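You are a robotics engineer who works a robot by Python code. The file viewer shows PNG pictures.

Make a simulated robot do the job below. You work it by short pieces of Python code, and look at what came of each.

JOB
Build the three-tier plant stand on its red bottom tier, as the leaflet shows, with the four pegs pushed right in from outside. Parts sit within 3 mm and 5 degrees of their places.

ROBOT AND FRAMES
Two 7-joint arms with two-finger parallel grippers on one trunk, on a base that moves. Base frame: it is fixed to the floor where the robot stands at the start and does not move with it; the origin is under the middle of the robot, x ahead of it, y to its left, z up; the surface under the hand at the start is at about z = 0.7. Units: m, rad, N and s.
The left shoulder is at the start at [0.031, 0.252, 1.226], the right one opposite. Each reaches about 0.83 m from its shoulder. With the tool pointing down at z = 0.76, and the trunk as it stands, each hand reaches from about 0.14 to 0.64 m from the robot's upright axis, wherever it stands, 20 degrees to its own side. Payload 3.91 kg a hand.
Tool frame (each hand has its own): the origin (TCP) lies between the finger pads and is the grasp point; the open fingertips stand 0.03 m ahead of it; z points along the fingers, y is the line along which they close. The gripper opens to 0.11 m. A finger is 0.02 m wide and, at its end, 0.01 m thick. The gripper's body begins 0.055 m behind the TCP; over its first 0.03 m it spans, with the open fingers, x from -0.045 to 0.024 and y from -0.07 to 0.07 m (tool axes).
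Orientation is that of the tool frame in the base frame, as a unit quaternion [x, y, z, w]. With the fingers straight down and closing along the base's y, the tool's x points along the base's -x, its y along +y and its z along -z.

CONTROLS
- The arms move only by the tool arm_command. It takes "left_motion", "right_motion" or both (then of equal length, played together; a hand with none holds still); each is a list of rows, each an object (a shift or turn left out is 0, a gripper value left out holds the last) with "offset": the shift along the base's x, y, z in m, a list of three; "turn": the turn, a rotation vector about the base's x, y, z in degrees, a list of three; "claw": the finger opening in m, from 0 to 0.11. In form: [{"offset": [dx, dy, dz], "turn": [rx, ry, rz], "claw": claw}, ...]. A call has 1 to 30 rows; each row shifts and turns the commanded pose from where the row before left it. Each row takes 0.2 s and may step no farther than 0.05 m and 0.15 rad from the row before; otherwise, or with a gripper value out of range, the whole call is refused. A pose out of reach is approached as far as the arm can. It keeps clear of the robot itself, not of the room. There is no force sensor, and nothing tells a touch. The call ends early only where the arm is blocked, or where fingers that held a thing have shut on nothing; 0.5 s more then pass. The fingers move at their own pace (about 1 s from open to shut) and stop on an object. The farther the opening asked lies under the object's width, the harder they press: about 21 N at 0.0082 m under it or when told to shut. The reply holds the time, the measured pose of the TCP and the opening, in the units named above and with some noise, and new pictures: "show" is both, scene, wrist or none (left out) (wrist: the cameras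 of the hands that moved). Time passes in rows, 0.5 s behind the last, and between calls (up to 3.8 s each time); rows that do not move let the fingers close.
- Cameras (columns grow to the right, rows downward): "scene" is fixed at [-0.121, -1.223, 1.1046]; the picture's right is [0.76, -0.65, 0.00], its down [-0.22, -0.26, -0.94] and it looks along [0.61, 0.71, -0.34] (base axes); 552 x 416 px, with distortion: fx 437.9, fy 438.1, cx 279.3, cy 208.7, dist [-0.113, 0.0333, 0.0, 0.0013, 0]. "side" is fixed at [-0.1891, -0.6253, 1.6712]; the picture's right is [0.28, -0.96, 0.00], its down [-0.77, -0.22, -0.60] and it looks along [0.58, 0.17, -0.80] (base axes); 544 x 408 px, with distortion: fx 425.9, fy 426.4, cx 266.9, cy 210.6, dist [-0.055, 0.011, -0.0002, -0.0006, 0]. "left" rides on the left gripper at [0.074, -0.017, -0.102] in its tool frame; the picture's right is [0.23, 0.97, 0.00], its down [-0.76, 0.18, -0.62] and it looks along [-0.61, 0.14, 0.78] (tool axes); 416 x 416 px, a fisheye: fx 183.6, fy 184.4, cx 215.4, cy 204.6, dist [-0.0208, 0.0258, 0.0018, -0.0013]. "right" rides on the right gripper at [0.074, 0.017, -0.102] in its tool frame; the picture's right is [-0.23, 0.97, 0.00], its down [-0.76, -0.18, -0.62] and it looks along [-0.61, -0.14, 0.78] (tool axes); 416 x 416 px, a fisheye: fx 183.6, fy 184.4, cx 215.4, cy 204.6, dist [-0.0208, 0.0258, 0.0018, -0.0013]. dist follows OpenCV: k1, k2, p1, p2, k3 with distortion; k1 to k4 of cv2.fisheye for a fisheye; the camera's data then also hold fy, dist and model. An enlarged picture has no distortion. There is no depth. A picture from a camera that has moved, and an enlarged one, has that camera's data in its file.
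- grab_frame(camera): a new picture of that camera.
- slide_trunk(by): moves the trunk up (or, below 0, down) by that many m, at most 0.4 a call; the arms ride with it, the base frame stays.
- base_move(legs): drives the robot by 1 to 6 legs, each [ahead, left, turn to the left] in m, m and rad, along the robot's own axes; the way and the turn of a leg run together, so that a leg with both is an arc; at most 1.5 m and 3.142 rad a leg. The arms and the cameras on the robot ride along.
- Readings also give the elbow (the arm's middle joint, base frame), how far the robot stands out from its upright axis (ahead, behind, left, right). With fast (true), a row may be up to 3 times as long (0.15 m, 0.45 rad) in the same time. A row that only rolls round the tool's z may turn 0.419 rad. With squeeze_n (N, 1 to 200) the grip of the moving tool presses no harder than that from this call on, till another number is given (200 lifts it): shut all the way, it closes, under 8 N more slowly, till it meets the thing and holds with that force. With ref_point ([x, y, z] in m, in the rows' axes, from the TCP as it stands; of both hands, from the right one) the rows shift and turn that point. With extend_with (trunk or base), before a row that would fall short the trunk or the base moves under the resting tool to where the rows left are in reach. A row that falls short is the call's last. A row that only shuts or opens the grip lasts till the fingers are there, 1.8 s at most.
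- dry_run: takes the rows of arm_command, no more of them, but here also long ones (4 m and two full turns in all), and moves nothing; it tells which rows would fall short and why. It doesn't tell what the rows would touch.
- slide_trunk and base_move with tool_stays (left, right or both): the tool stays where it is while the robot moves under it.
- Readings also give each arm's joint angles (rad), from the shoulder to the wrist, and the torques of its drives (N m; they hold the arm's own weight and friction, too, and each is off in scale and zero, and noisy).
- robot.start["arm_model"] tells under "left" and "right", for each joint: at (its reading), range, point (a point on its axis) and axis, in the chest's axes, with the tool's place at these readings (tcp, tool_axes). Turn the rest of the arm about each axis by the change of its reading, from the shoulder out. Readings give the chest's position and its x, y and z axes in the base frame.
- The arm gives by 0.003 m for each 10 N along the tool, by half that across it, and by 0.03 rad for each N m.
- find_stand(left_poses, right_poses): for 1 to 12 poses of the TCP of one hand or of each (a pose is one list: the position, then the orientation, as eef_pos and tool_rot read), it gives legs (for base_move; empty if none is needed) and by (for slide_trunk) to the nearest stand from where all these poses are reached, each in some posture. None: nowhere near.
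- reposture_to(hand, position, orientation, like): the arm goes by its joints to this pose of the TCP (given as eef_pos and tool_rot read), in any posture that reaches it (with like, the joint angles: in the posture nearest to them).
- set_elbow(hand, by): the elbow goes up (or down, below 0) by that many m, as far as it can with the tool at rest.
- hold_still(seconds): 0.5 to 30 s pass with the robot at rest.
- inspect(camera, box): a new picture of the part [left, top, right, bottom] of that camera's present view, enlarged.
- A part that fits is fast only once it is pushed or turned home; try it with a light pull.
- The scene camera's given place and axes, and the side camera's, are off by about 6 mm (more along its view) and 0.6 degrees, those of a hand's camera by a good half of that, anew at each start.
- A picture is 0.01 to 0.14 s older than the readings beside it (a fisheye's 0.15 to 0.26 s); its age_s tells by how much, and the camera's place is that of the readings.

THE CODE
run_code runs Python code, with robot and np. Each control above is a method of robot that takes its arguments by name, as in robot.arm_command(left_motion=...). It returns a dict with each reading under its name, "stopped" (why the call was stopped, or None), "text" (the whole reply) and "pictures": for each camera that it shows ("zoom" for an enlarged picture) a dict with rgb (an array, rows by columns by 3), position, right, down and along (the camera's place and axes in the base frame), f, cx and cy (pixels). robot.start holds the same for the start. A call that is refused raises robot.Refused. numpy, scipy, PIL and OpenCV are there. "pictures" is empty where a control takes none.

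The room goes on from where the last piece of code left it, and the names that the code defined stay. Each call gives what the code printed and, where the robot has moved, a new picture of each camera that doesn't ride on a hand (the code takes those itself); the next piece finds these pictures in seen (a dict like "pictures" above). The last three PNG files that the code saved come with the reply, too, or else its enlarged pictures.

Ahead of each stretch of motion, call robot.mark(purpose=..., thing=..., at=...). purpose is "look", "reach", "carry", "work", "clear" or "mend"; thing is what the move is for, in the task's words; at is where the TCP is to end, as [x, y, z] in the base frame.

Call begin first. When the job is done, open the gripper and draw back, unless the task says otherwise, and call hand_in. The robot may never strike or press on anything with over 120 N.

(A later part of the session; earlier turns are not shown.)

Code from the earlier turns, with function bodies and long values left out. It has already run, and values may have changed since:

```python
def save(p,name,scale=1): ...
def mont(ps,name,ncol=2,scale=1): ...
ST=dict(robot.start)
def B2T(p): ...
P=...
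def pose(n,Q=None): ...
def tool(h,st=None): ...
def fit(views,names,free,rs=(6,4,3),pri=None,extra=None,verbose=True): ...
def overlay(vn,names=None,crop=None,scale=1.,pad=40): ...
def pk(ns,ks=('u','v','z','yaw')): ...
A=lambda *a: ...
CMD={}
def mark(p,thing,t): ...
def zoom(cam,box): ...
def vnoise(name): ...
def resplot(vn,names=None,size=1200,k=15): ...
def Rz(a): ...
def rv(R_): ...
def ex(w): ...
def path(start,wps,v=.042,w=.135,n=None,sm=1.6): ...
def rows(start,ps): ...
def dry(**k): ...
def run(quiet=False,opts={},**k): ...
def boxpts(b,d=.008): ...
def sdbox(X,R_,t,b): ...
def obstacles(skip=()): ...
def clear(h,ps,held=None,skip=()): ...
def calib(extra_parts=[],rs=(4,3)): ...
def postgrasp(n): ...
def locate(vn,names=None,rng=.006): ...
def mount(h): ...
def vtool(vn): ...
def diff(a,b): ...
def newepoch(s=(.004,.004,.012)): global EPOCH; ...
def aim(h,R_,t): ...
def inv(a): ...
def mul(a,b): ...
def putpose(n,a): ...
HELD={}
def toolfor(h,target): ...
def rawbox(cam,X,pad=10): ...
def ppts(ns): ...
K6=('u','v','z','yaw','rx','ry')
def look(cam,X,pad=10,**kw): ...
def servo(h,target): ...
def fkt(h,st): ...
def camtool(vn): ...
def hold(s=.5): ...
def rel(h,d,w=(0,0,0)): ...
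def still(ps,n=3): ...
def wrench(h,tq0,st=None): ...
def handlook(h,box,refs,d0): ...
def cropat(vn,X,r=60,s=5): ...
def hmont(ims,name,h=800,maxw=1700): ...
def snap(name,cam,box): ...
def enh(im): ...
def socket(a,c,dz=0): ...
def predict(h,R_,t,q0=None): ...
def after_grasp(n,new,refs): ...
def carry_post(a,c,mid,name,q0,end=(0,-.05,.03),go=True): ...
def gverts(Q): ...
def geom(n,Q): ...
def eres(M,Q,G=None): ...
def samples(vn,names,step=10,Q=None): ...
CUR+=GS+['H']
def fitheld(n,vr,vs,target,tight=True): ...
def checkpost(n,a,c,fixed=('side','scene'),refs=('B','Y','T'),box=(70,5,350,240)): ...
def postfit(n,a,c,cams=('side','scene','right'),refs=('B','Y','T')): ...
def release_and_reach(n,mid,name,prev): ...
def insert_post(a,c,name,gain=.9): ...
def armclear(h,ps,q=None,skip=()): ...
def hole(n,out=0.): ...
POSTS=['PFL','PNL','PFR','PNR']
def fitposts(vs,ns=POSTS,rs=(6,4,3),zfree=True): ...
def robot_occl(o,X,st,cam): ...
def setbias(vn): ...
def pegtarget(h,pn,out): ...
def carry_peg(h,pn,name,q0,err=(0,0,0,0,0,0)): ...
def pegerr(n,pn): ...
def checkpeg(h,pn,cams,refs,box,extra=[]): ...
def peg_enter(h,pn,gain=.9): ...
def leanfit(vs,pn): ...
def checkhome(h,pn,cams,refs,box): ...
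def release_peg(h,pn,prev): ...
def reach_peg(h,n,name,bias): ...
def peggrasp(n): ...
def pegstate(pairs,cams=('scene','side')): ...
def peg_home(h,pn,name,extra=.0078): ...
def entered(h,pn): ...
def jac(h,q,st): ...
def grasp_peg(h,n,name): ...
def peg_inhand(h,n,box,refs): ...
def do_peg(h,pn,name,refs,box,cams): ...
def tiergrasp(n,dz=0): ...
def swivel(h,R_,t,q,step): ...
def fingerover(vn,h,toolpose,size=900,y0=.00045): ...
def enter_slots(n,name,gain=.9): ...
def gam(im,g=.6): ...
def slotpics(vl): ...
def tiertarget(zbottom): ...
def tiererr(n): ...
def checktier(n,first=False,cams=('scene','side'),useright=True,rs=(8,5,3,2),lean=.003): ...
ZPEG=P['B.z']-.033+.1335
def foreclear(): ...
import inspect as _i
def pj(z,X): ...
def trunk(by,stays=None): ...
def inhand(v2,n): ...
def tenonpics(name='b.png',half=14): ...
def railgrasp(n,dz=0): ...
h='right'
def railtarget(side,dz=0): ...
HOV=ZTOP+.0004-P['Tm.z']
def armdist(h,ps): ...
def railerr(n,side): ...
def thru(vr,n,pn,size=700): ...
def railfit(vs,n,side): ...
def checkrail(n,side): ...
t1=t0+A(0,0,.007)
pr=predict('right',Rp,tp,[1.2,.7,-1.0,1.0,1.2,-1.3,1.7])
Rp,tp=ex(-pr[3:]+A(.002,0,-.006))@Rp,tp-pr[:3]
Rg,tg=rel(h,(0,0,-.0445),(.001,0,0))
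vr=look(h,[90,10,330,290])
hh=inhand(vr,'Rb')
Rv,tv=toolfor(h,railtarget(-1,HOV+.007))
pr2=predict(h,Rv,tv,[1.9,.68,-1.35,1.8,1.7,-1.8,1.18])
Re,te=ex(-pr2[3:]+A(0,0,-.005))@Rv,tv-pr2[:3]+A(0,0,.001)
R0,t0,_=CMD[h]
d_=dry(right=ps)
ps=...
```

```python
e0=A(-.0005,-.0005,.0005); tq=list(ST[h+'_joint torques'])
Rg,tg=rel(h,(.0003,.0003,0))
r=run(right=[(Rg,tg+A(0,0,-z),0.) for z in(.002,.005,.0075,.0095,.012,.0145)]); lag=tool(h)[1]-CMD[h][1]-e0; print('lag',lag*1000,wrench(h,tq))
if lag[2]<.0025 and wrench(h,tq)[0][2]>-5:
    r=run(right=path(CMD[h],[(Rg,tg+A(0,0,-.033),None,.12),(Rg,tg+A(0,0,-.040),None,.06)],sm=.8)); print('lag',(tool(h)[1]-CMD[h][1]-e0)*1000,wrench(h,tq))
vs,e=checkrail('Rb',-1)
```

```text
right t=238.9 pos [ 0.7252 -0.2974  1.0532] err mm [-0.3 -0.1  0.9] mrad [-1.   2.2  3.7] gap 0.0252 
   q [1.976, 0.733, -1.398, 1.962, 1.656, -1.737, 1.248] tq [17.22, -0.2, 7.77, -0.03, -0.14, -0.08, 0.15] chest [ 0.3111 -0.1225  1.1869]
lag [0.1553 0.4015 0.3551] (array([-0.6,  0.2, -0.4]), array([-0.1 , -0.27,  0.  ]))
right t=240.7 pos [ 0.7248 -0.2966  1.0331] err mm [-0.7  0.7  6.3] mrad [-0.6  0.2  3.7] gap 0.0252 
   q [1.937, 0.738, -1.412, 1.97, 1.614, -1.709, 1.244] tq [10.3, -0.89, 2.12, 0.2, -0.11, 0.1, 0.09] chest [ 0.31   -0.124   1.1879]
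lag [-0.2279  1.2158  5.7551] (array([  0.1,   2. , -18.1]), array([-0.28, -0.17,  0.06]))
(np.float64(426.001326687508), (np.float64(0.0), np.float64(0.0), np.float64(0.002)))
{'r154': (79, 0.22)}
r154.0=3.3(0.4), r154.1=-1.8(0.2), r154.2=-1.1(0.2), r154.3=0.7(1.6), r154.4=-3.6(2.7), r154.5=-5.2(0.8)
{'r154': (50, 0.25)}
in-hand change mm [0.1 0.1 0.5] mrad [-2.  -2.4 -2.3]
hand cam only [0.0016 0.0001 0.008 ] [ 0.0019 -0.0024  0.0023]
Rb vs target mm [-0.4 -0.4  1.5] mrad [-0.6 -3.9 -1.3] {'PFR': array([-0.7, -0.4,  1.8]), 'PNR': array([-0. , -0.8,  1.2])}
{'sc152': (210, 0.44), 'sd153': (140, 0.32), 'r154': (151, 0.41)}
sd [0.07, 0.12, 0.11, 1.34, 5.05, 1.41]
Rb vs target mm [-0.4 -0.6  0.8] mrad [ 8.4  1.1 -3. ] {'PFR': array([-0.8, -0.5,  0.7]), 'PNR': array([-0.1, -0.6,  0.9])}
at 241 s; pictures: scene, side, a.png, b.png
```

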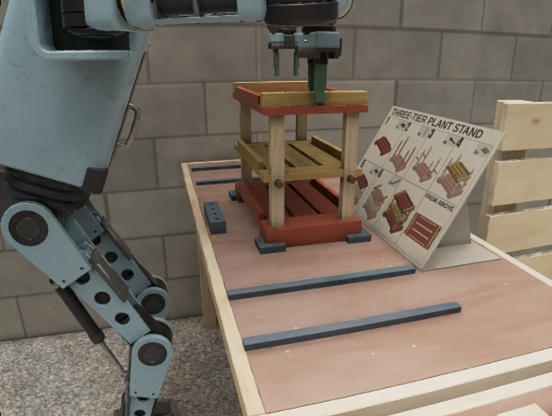

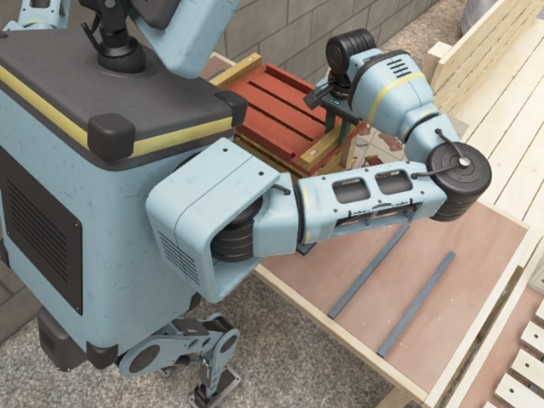

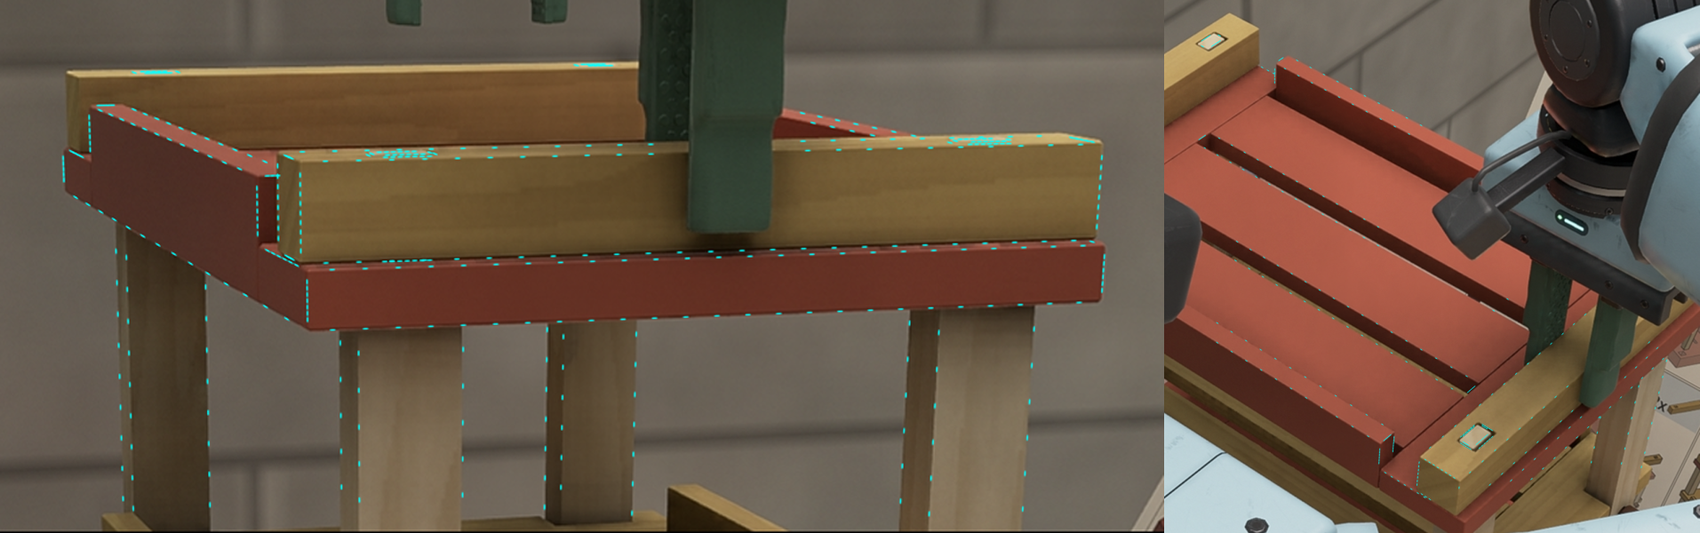

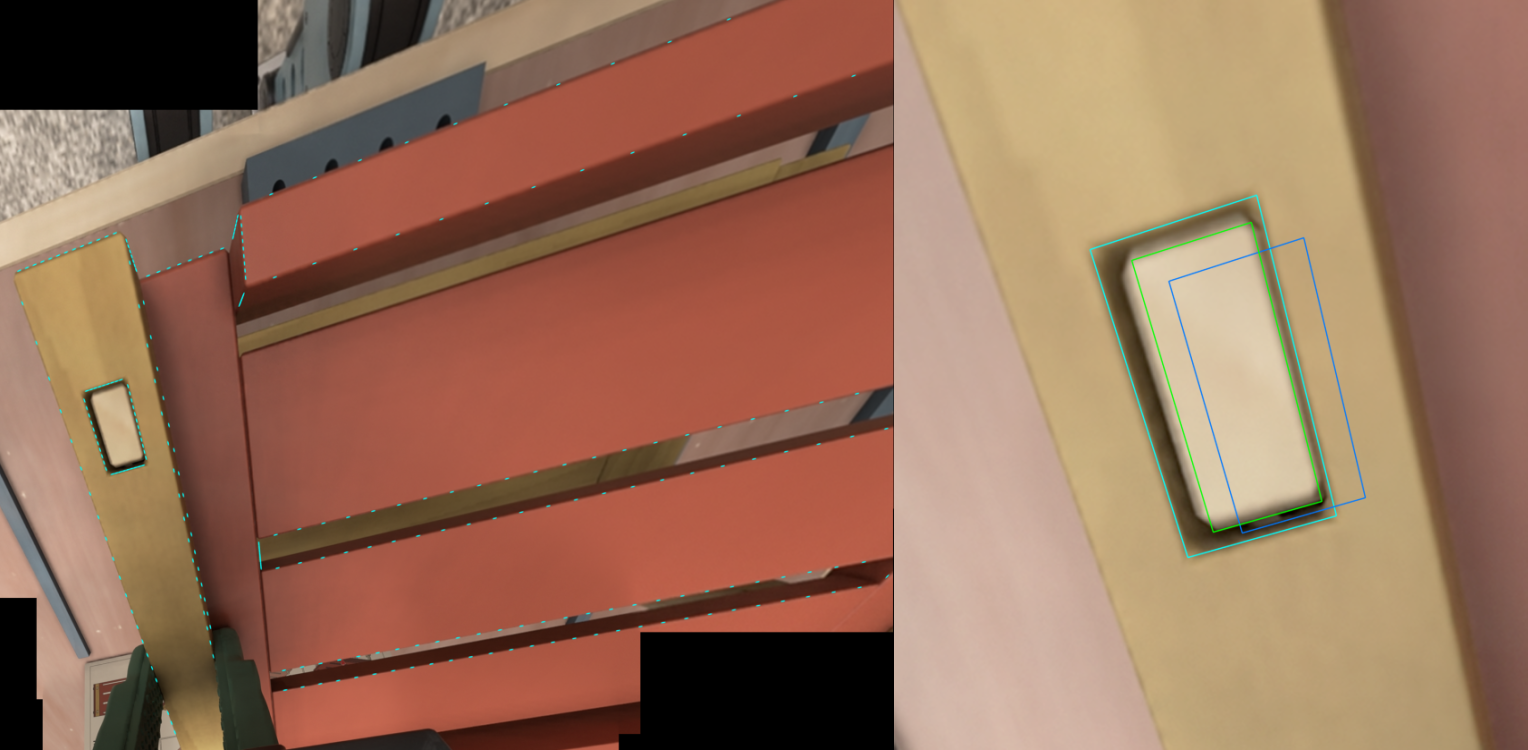

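```python
R0,t0,_=CMD[h]; t1=t0+A(0,0,.005); HELD.pop(h); RP=A(.70,-.58,1.08)
mark('clear','second yellow rail',RP)
ps=[(R0,t1,0.),(R0,t1,.05)]; ps+=path(ps[-1],[(None,A(t1[0],t1[1]-.003,1.098),None,.6),(None,RP,None,.9)],sm=2)
print(clear(h,ps[1:])); d_=dry(right=ps); print(d_); assert 'every row' in d_
r=run(right=ps)
ALL=['B','Ym','Tm','Ra','Rb']+POSTS+['G1','G2','G3','G4']
vs=[look(c,ppts(ALL),10) for c in('scene','side')]
save(overlay(vs[0],ALL,crop=True,scale=1200),'a.png'); save(overlay(vs[1],ALL,crop=True,scale=1200),'b.png')
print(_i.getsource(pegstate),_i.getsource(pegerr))
```

```text
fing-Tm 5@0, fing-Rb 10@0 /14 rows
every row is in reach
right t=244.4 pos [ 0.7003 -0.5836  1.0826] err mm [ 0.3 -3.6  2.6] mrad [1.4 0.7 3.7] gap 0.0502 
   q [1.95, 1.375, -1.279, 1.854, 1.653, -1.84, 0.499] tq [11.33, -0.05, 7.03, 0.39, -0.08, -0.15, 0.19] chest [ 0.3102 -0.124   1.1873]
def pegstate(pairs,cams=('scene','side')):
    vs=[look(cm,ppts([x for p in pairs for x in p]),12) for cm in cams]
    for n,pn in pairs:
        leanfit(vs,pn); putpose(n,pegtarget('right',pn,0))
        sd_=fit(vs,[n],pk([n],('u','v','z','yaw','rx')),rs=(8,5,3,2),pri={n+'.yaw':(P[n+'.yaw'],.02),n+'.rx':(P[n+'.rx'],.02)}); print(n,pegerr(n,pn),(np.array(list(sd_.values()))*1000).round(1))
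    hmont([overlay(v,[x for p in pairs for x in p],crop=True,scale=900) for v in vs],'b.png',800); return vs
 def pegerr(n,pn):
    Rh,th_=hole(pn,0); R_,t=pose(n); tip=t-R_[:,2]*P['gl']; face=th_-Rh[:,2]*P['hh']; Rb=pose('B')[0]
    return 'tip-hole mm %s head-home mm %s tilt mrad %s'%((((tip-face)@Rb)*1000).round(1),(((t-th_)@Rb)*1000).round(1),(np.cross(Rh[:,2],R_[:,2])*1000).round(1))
at 244 s; pictures: scene, side, a.png, b.png
```

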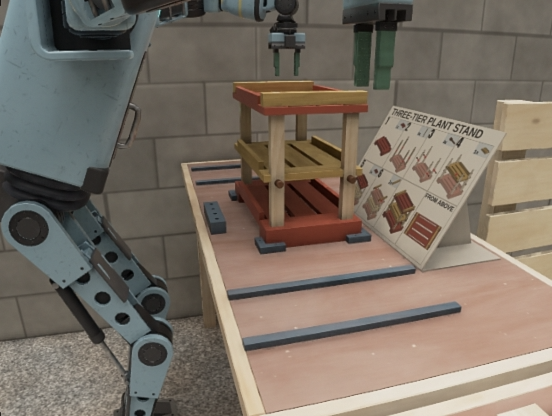

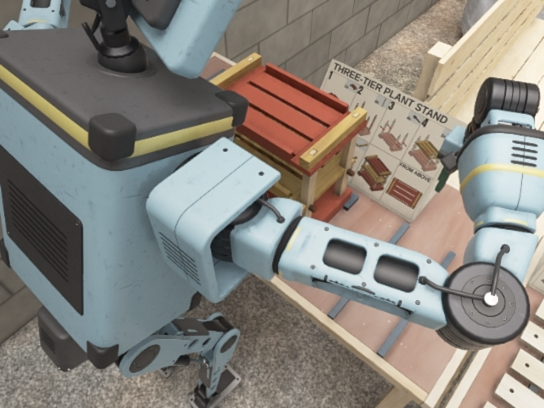

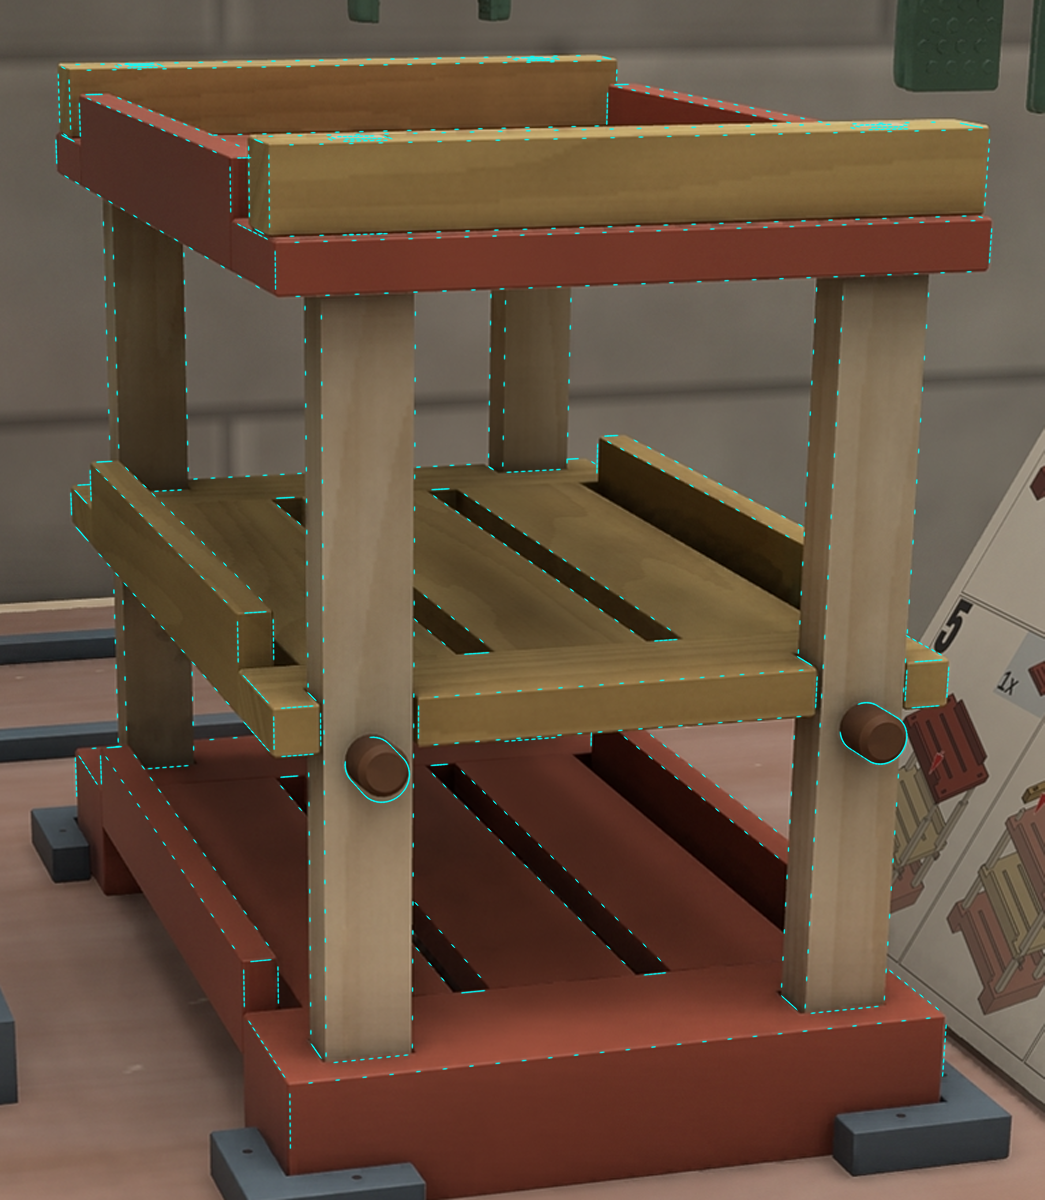

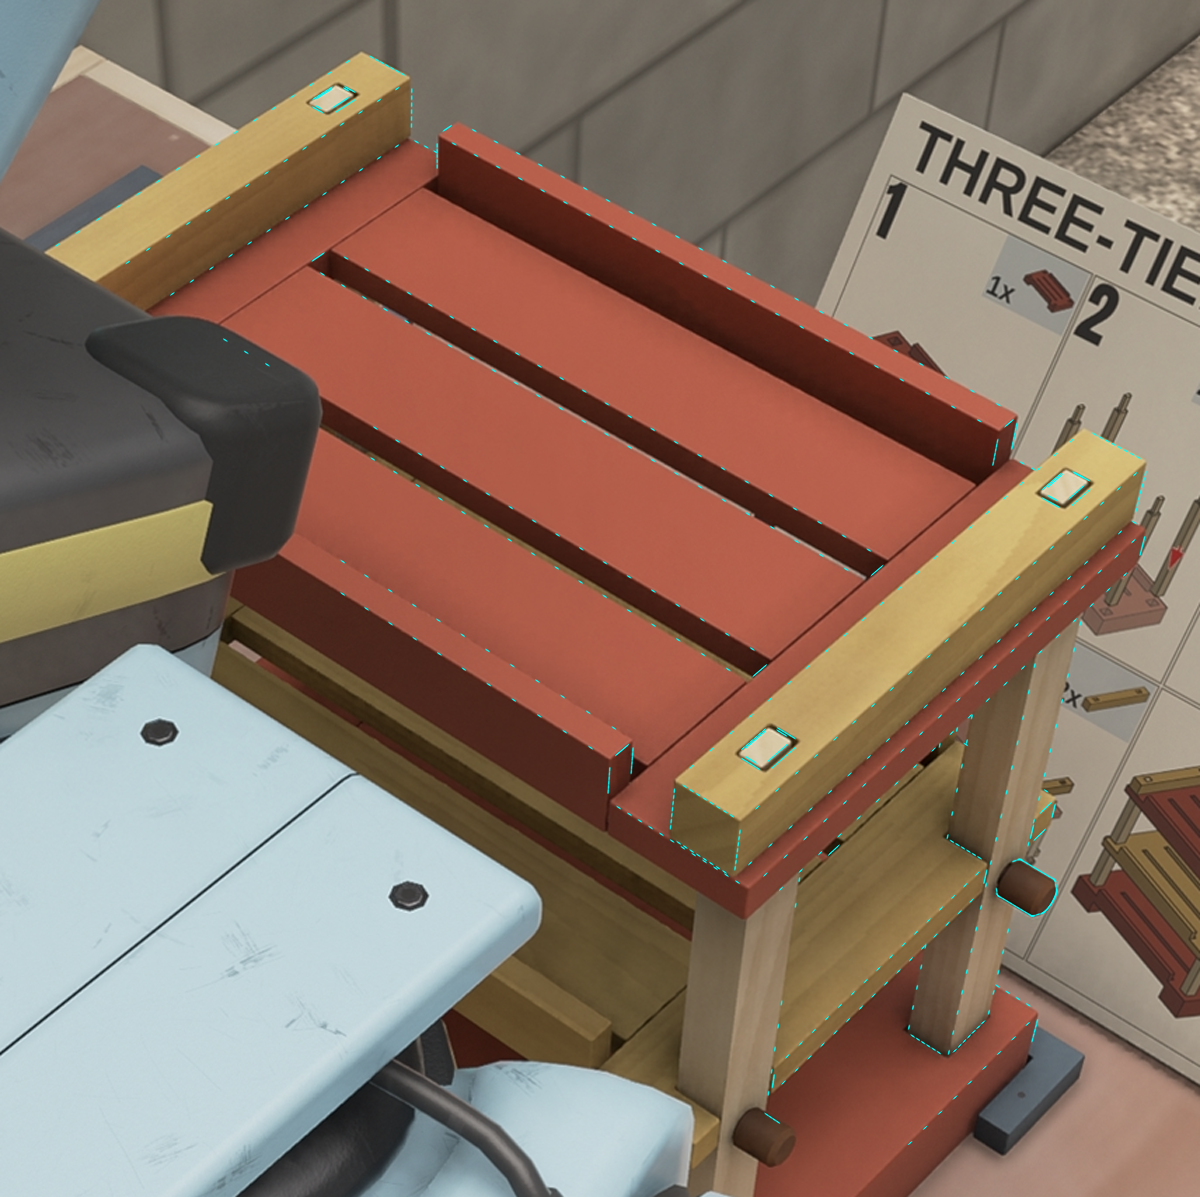

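```python
sd_=fit(vs,['Ym','Tm','Ra','Rb'],pk(['Ym','Tm'],K6)+pk(['Ra','Rb'],('u','v','z','yaw')),rs=(5,3,2))
tiererr('Ym'); tiererr('Tm'); railerr('Ra',1); railerr('Rb',-1); print('Y over pegs',P['Ym.z']-.015-ZPEG)
ims=[]
for hd,pairs,box in(('left',[('G1','PFL'),('G2','PNL')],[95,160,225,240]),('right',[('G4','PFR'),('G3','PNR')],None)):
    for n,pn in pairs: putpose(n,hole(pn,0))
    off=A(.010,-.002,0) if hd=='left' else A(.002,-.002,0)
    for n,pn in pairs:
        X=pose(n)[1]-pose(n)[0][:,2]*P['hh']; ims.append(gam(zoom(hd,rawbox(hd,X-off,16))['rgb']))
mont(ims,'a.png',scale=1.4)
```

```text
{'sc155': (366, 0.34), 'sd156': (262, 0.17)}
Ym vs B mm [  -0.4   -0.2 -136.8] mrad [ 0.  -1.1 -0.6] 
   per post (du,dv,height over shoulder) {'PFL': [-0.5, -0.5, -136.7], 'PNL': [-0.6, -0.5, -136.9], 'PFR': [-0.7, 0.0, -136.7], 'PNR': [-0.2, -0.3, -136.9]}
Tm vs B mm [-0.   0.5  0.4] mrad [ 1.2  0.5 -0.9] 
   per post (du,dv,height over shoulder) {'PFL': [-0.4, 0.3, 0.6], 'PNL': [-0.4, 0.2, 0.7], 'PFR': [-0.5, 0.6, 0.2], 'PNR': [0.1, 0.2, 0.3]}
Ra vs target mm [0.7 0.3 1. ] mrad [20.  -1.7 -4.7] {'PFL': array([0.3, 0.3, 1.1]), 'PNL': array([0.2, 0.8, 0.9])}
Rb vs target mm [-0.4 -0.2  1. ] mrad [ 8.4  1.1 -2. ] {'PFR': array([-0.8, -0. ,  0.9]), 'PNR': array([-0.2, -0.3,  1.1])}
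Y over pegs -0.0003048330046373504
at 244 s; pictures: a.png
```

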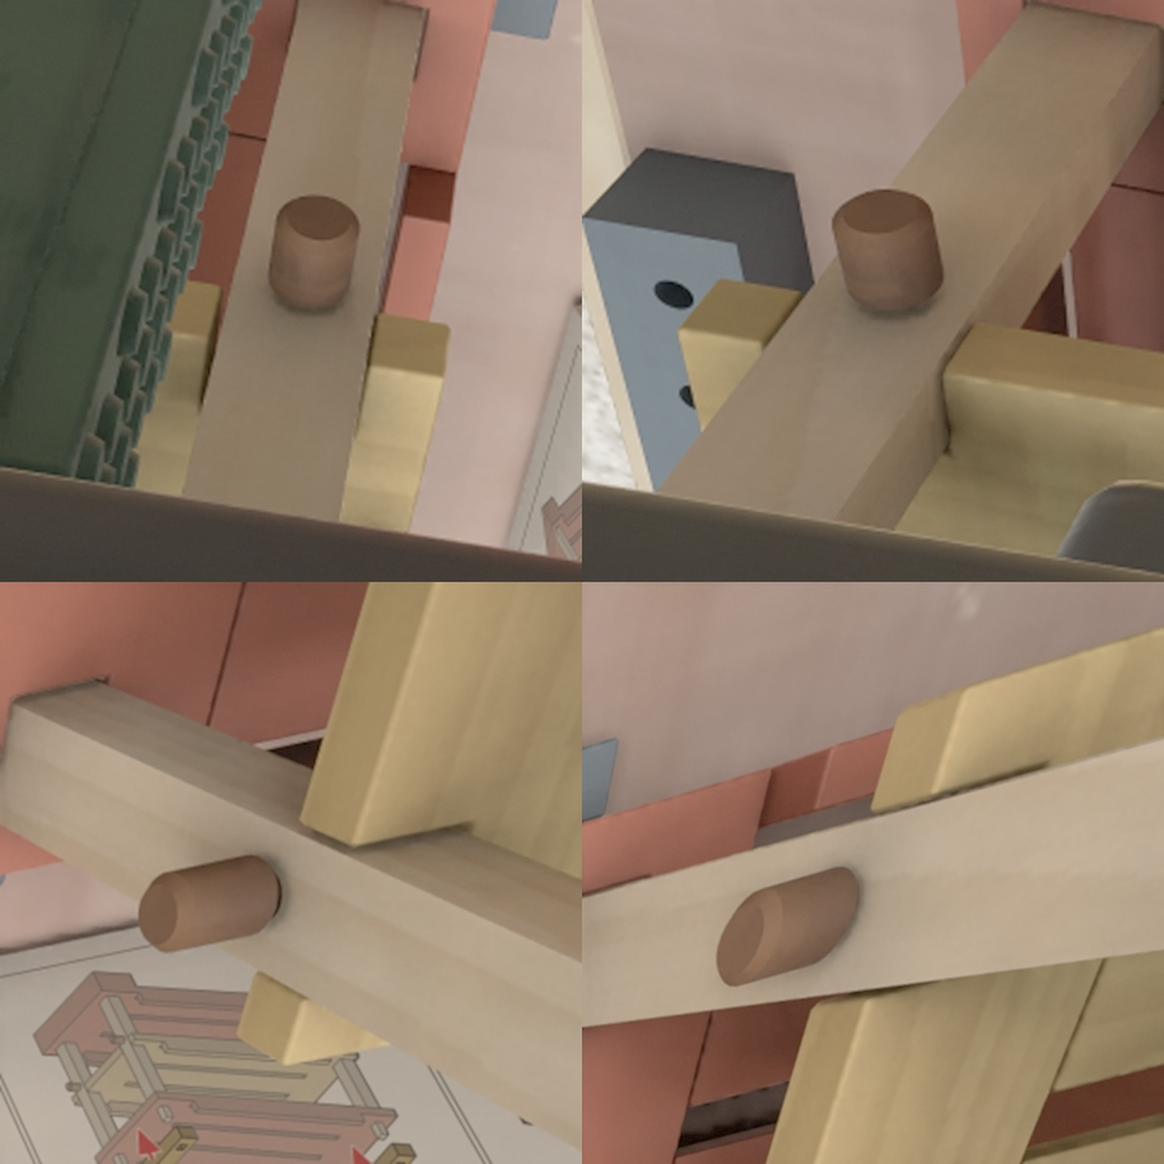

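```python
vL=look('left',[100,150,225,245]); vR=look('right',rawbox('right',ppts(['G3','G4','PFR','PNR']),8))
for vn,off in((vL,A(.010,-.002,0,0,0,-.006)),(vR,A(.002,-.002,0,0,0,-.006))):
    for k in range(6): P['%s.%d'%(vn,k)]=float(off[k])
    locate(vn,['B','Ym']+POSTS)
for views,pairs in(([vL,'r146','r137'],[('G1','PFL'),('G2','PNL')]),(vs+[vR],[('G4','PFR'),('G3','PNR')])):
    for n,pn in pairs:
        putpose(n,hole(pn,0))
        try:
            sd_=fit(views,[n],pk([n],('u','v','z')),rs=(8,5,3,2),pri={n+'.z':(P[n+'.z']+.0003,.0005),n+'.u':(P[n+'.u'],.0007)}); print(n,pegerr(n,pn),(np.array(list(sd_.values()))*1000).round(1))
        except Exception as ex_: print(n,'no fit',ex_)
hmont([overlay(vL,['G1','G2','PFL','PNL','Ym'],crop=True,scale=900),overlay(vR,['G3','G4','PFR','PNR'],crop=True,scale=900)],'a.png',650)
```

```text
{'l157': (63, 0.44)}
l157.0=10.3(2.0), l157.1=-1.6(2.1), l157.2=-0.3(2.0), l157.3=-1.9(5.4), l157.4=-0.2(3.1), l157.5=-2.1(4.0)
{'r158': (157, 0.4)}
r158.0=1.3(0.6), r158.1=-2.0(0.7), r158.2=0.6(0.5), r158.3=-0.5(1.6), r158.4=2.5(1.0), r158.5=-1.5(1.4)
{'l157': (45, 0.12), 'r137': (13, 0.3)}
G1 tip-hole mm [  0.1 -43.7   0.6] head-home mm [ 0.1 -0.2  0.6] tilt mrad [ 0. -0.  0.] [0.2 0.2 0.3]
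{'l157': (48, 0.75), 'r146': (42, 0.45), 'r137': (36, 1.3)}
G2 tip-hole mm [  0.4 -42.3   1.4] head-home mm [0.4 1.2 1.3] tilt mrad [-0.  0. -0.] [0.1 0.1 0.3]
{'sc155': (45, 0.1), 'sd156': (45, 0.27), 'r158': (53, 0.16)}
G4 tip-hole mm [-0.5 43.9 -0.6] head-home mm [-0.4  0.3 -0.5] tilt mrad [0. 0. 0.] [0.1 0.2 0.2]
{'sc155': (43, 0.76), 'sd156': (7, 0.51), 'r158': (64, 0.21)}
G3 tip-hole mm [ 0.6 44.9  0.4] head-home mm [0.4 1.4 0.5] tilt mrad [-0.  0.  0.] [0.1 0.2 0.2]
at 244 s; pictures: a.png
```

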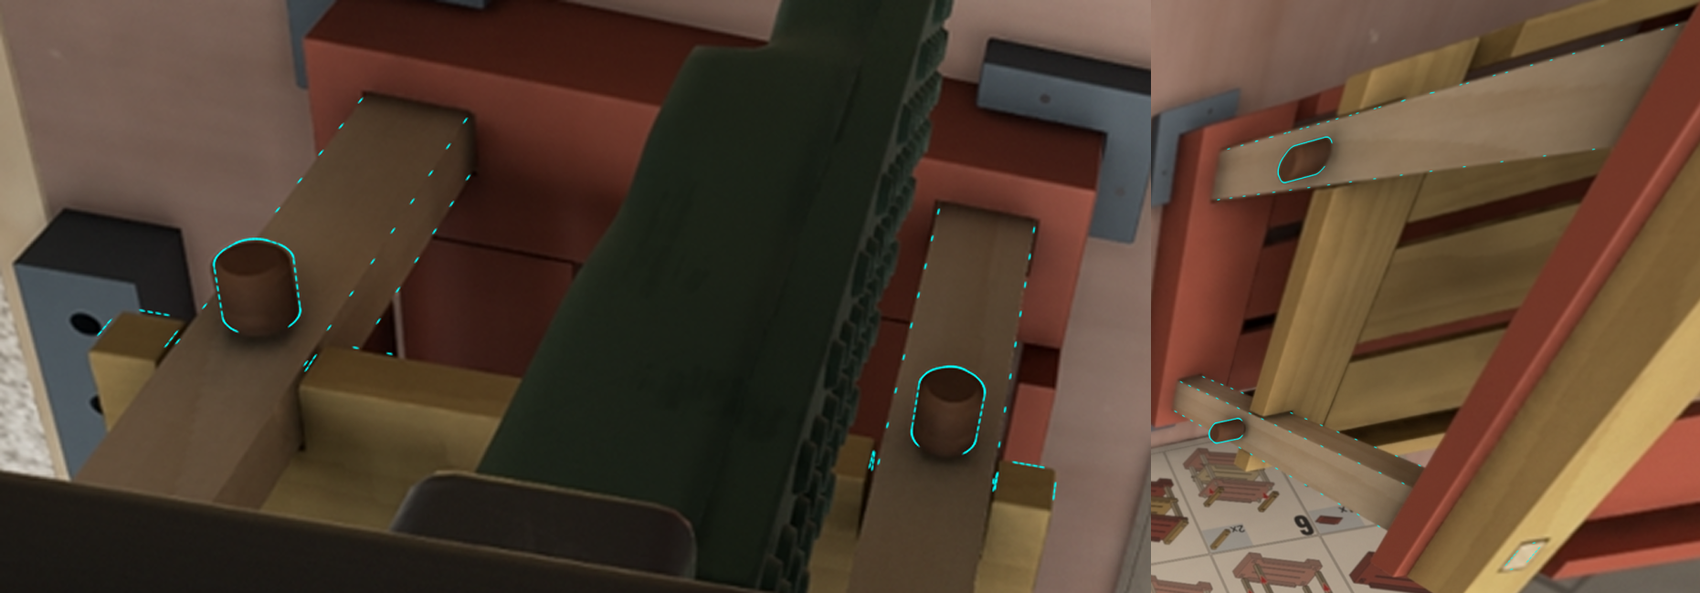

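Request:
hand_in()

```text
Handed in.
```

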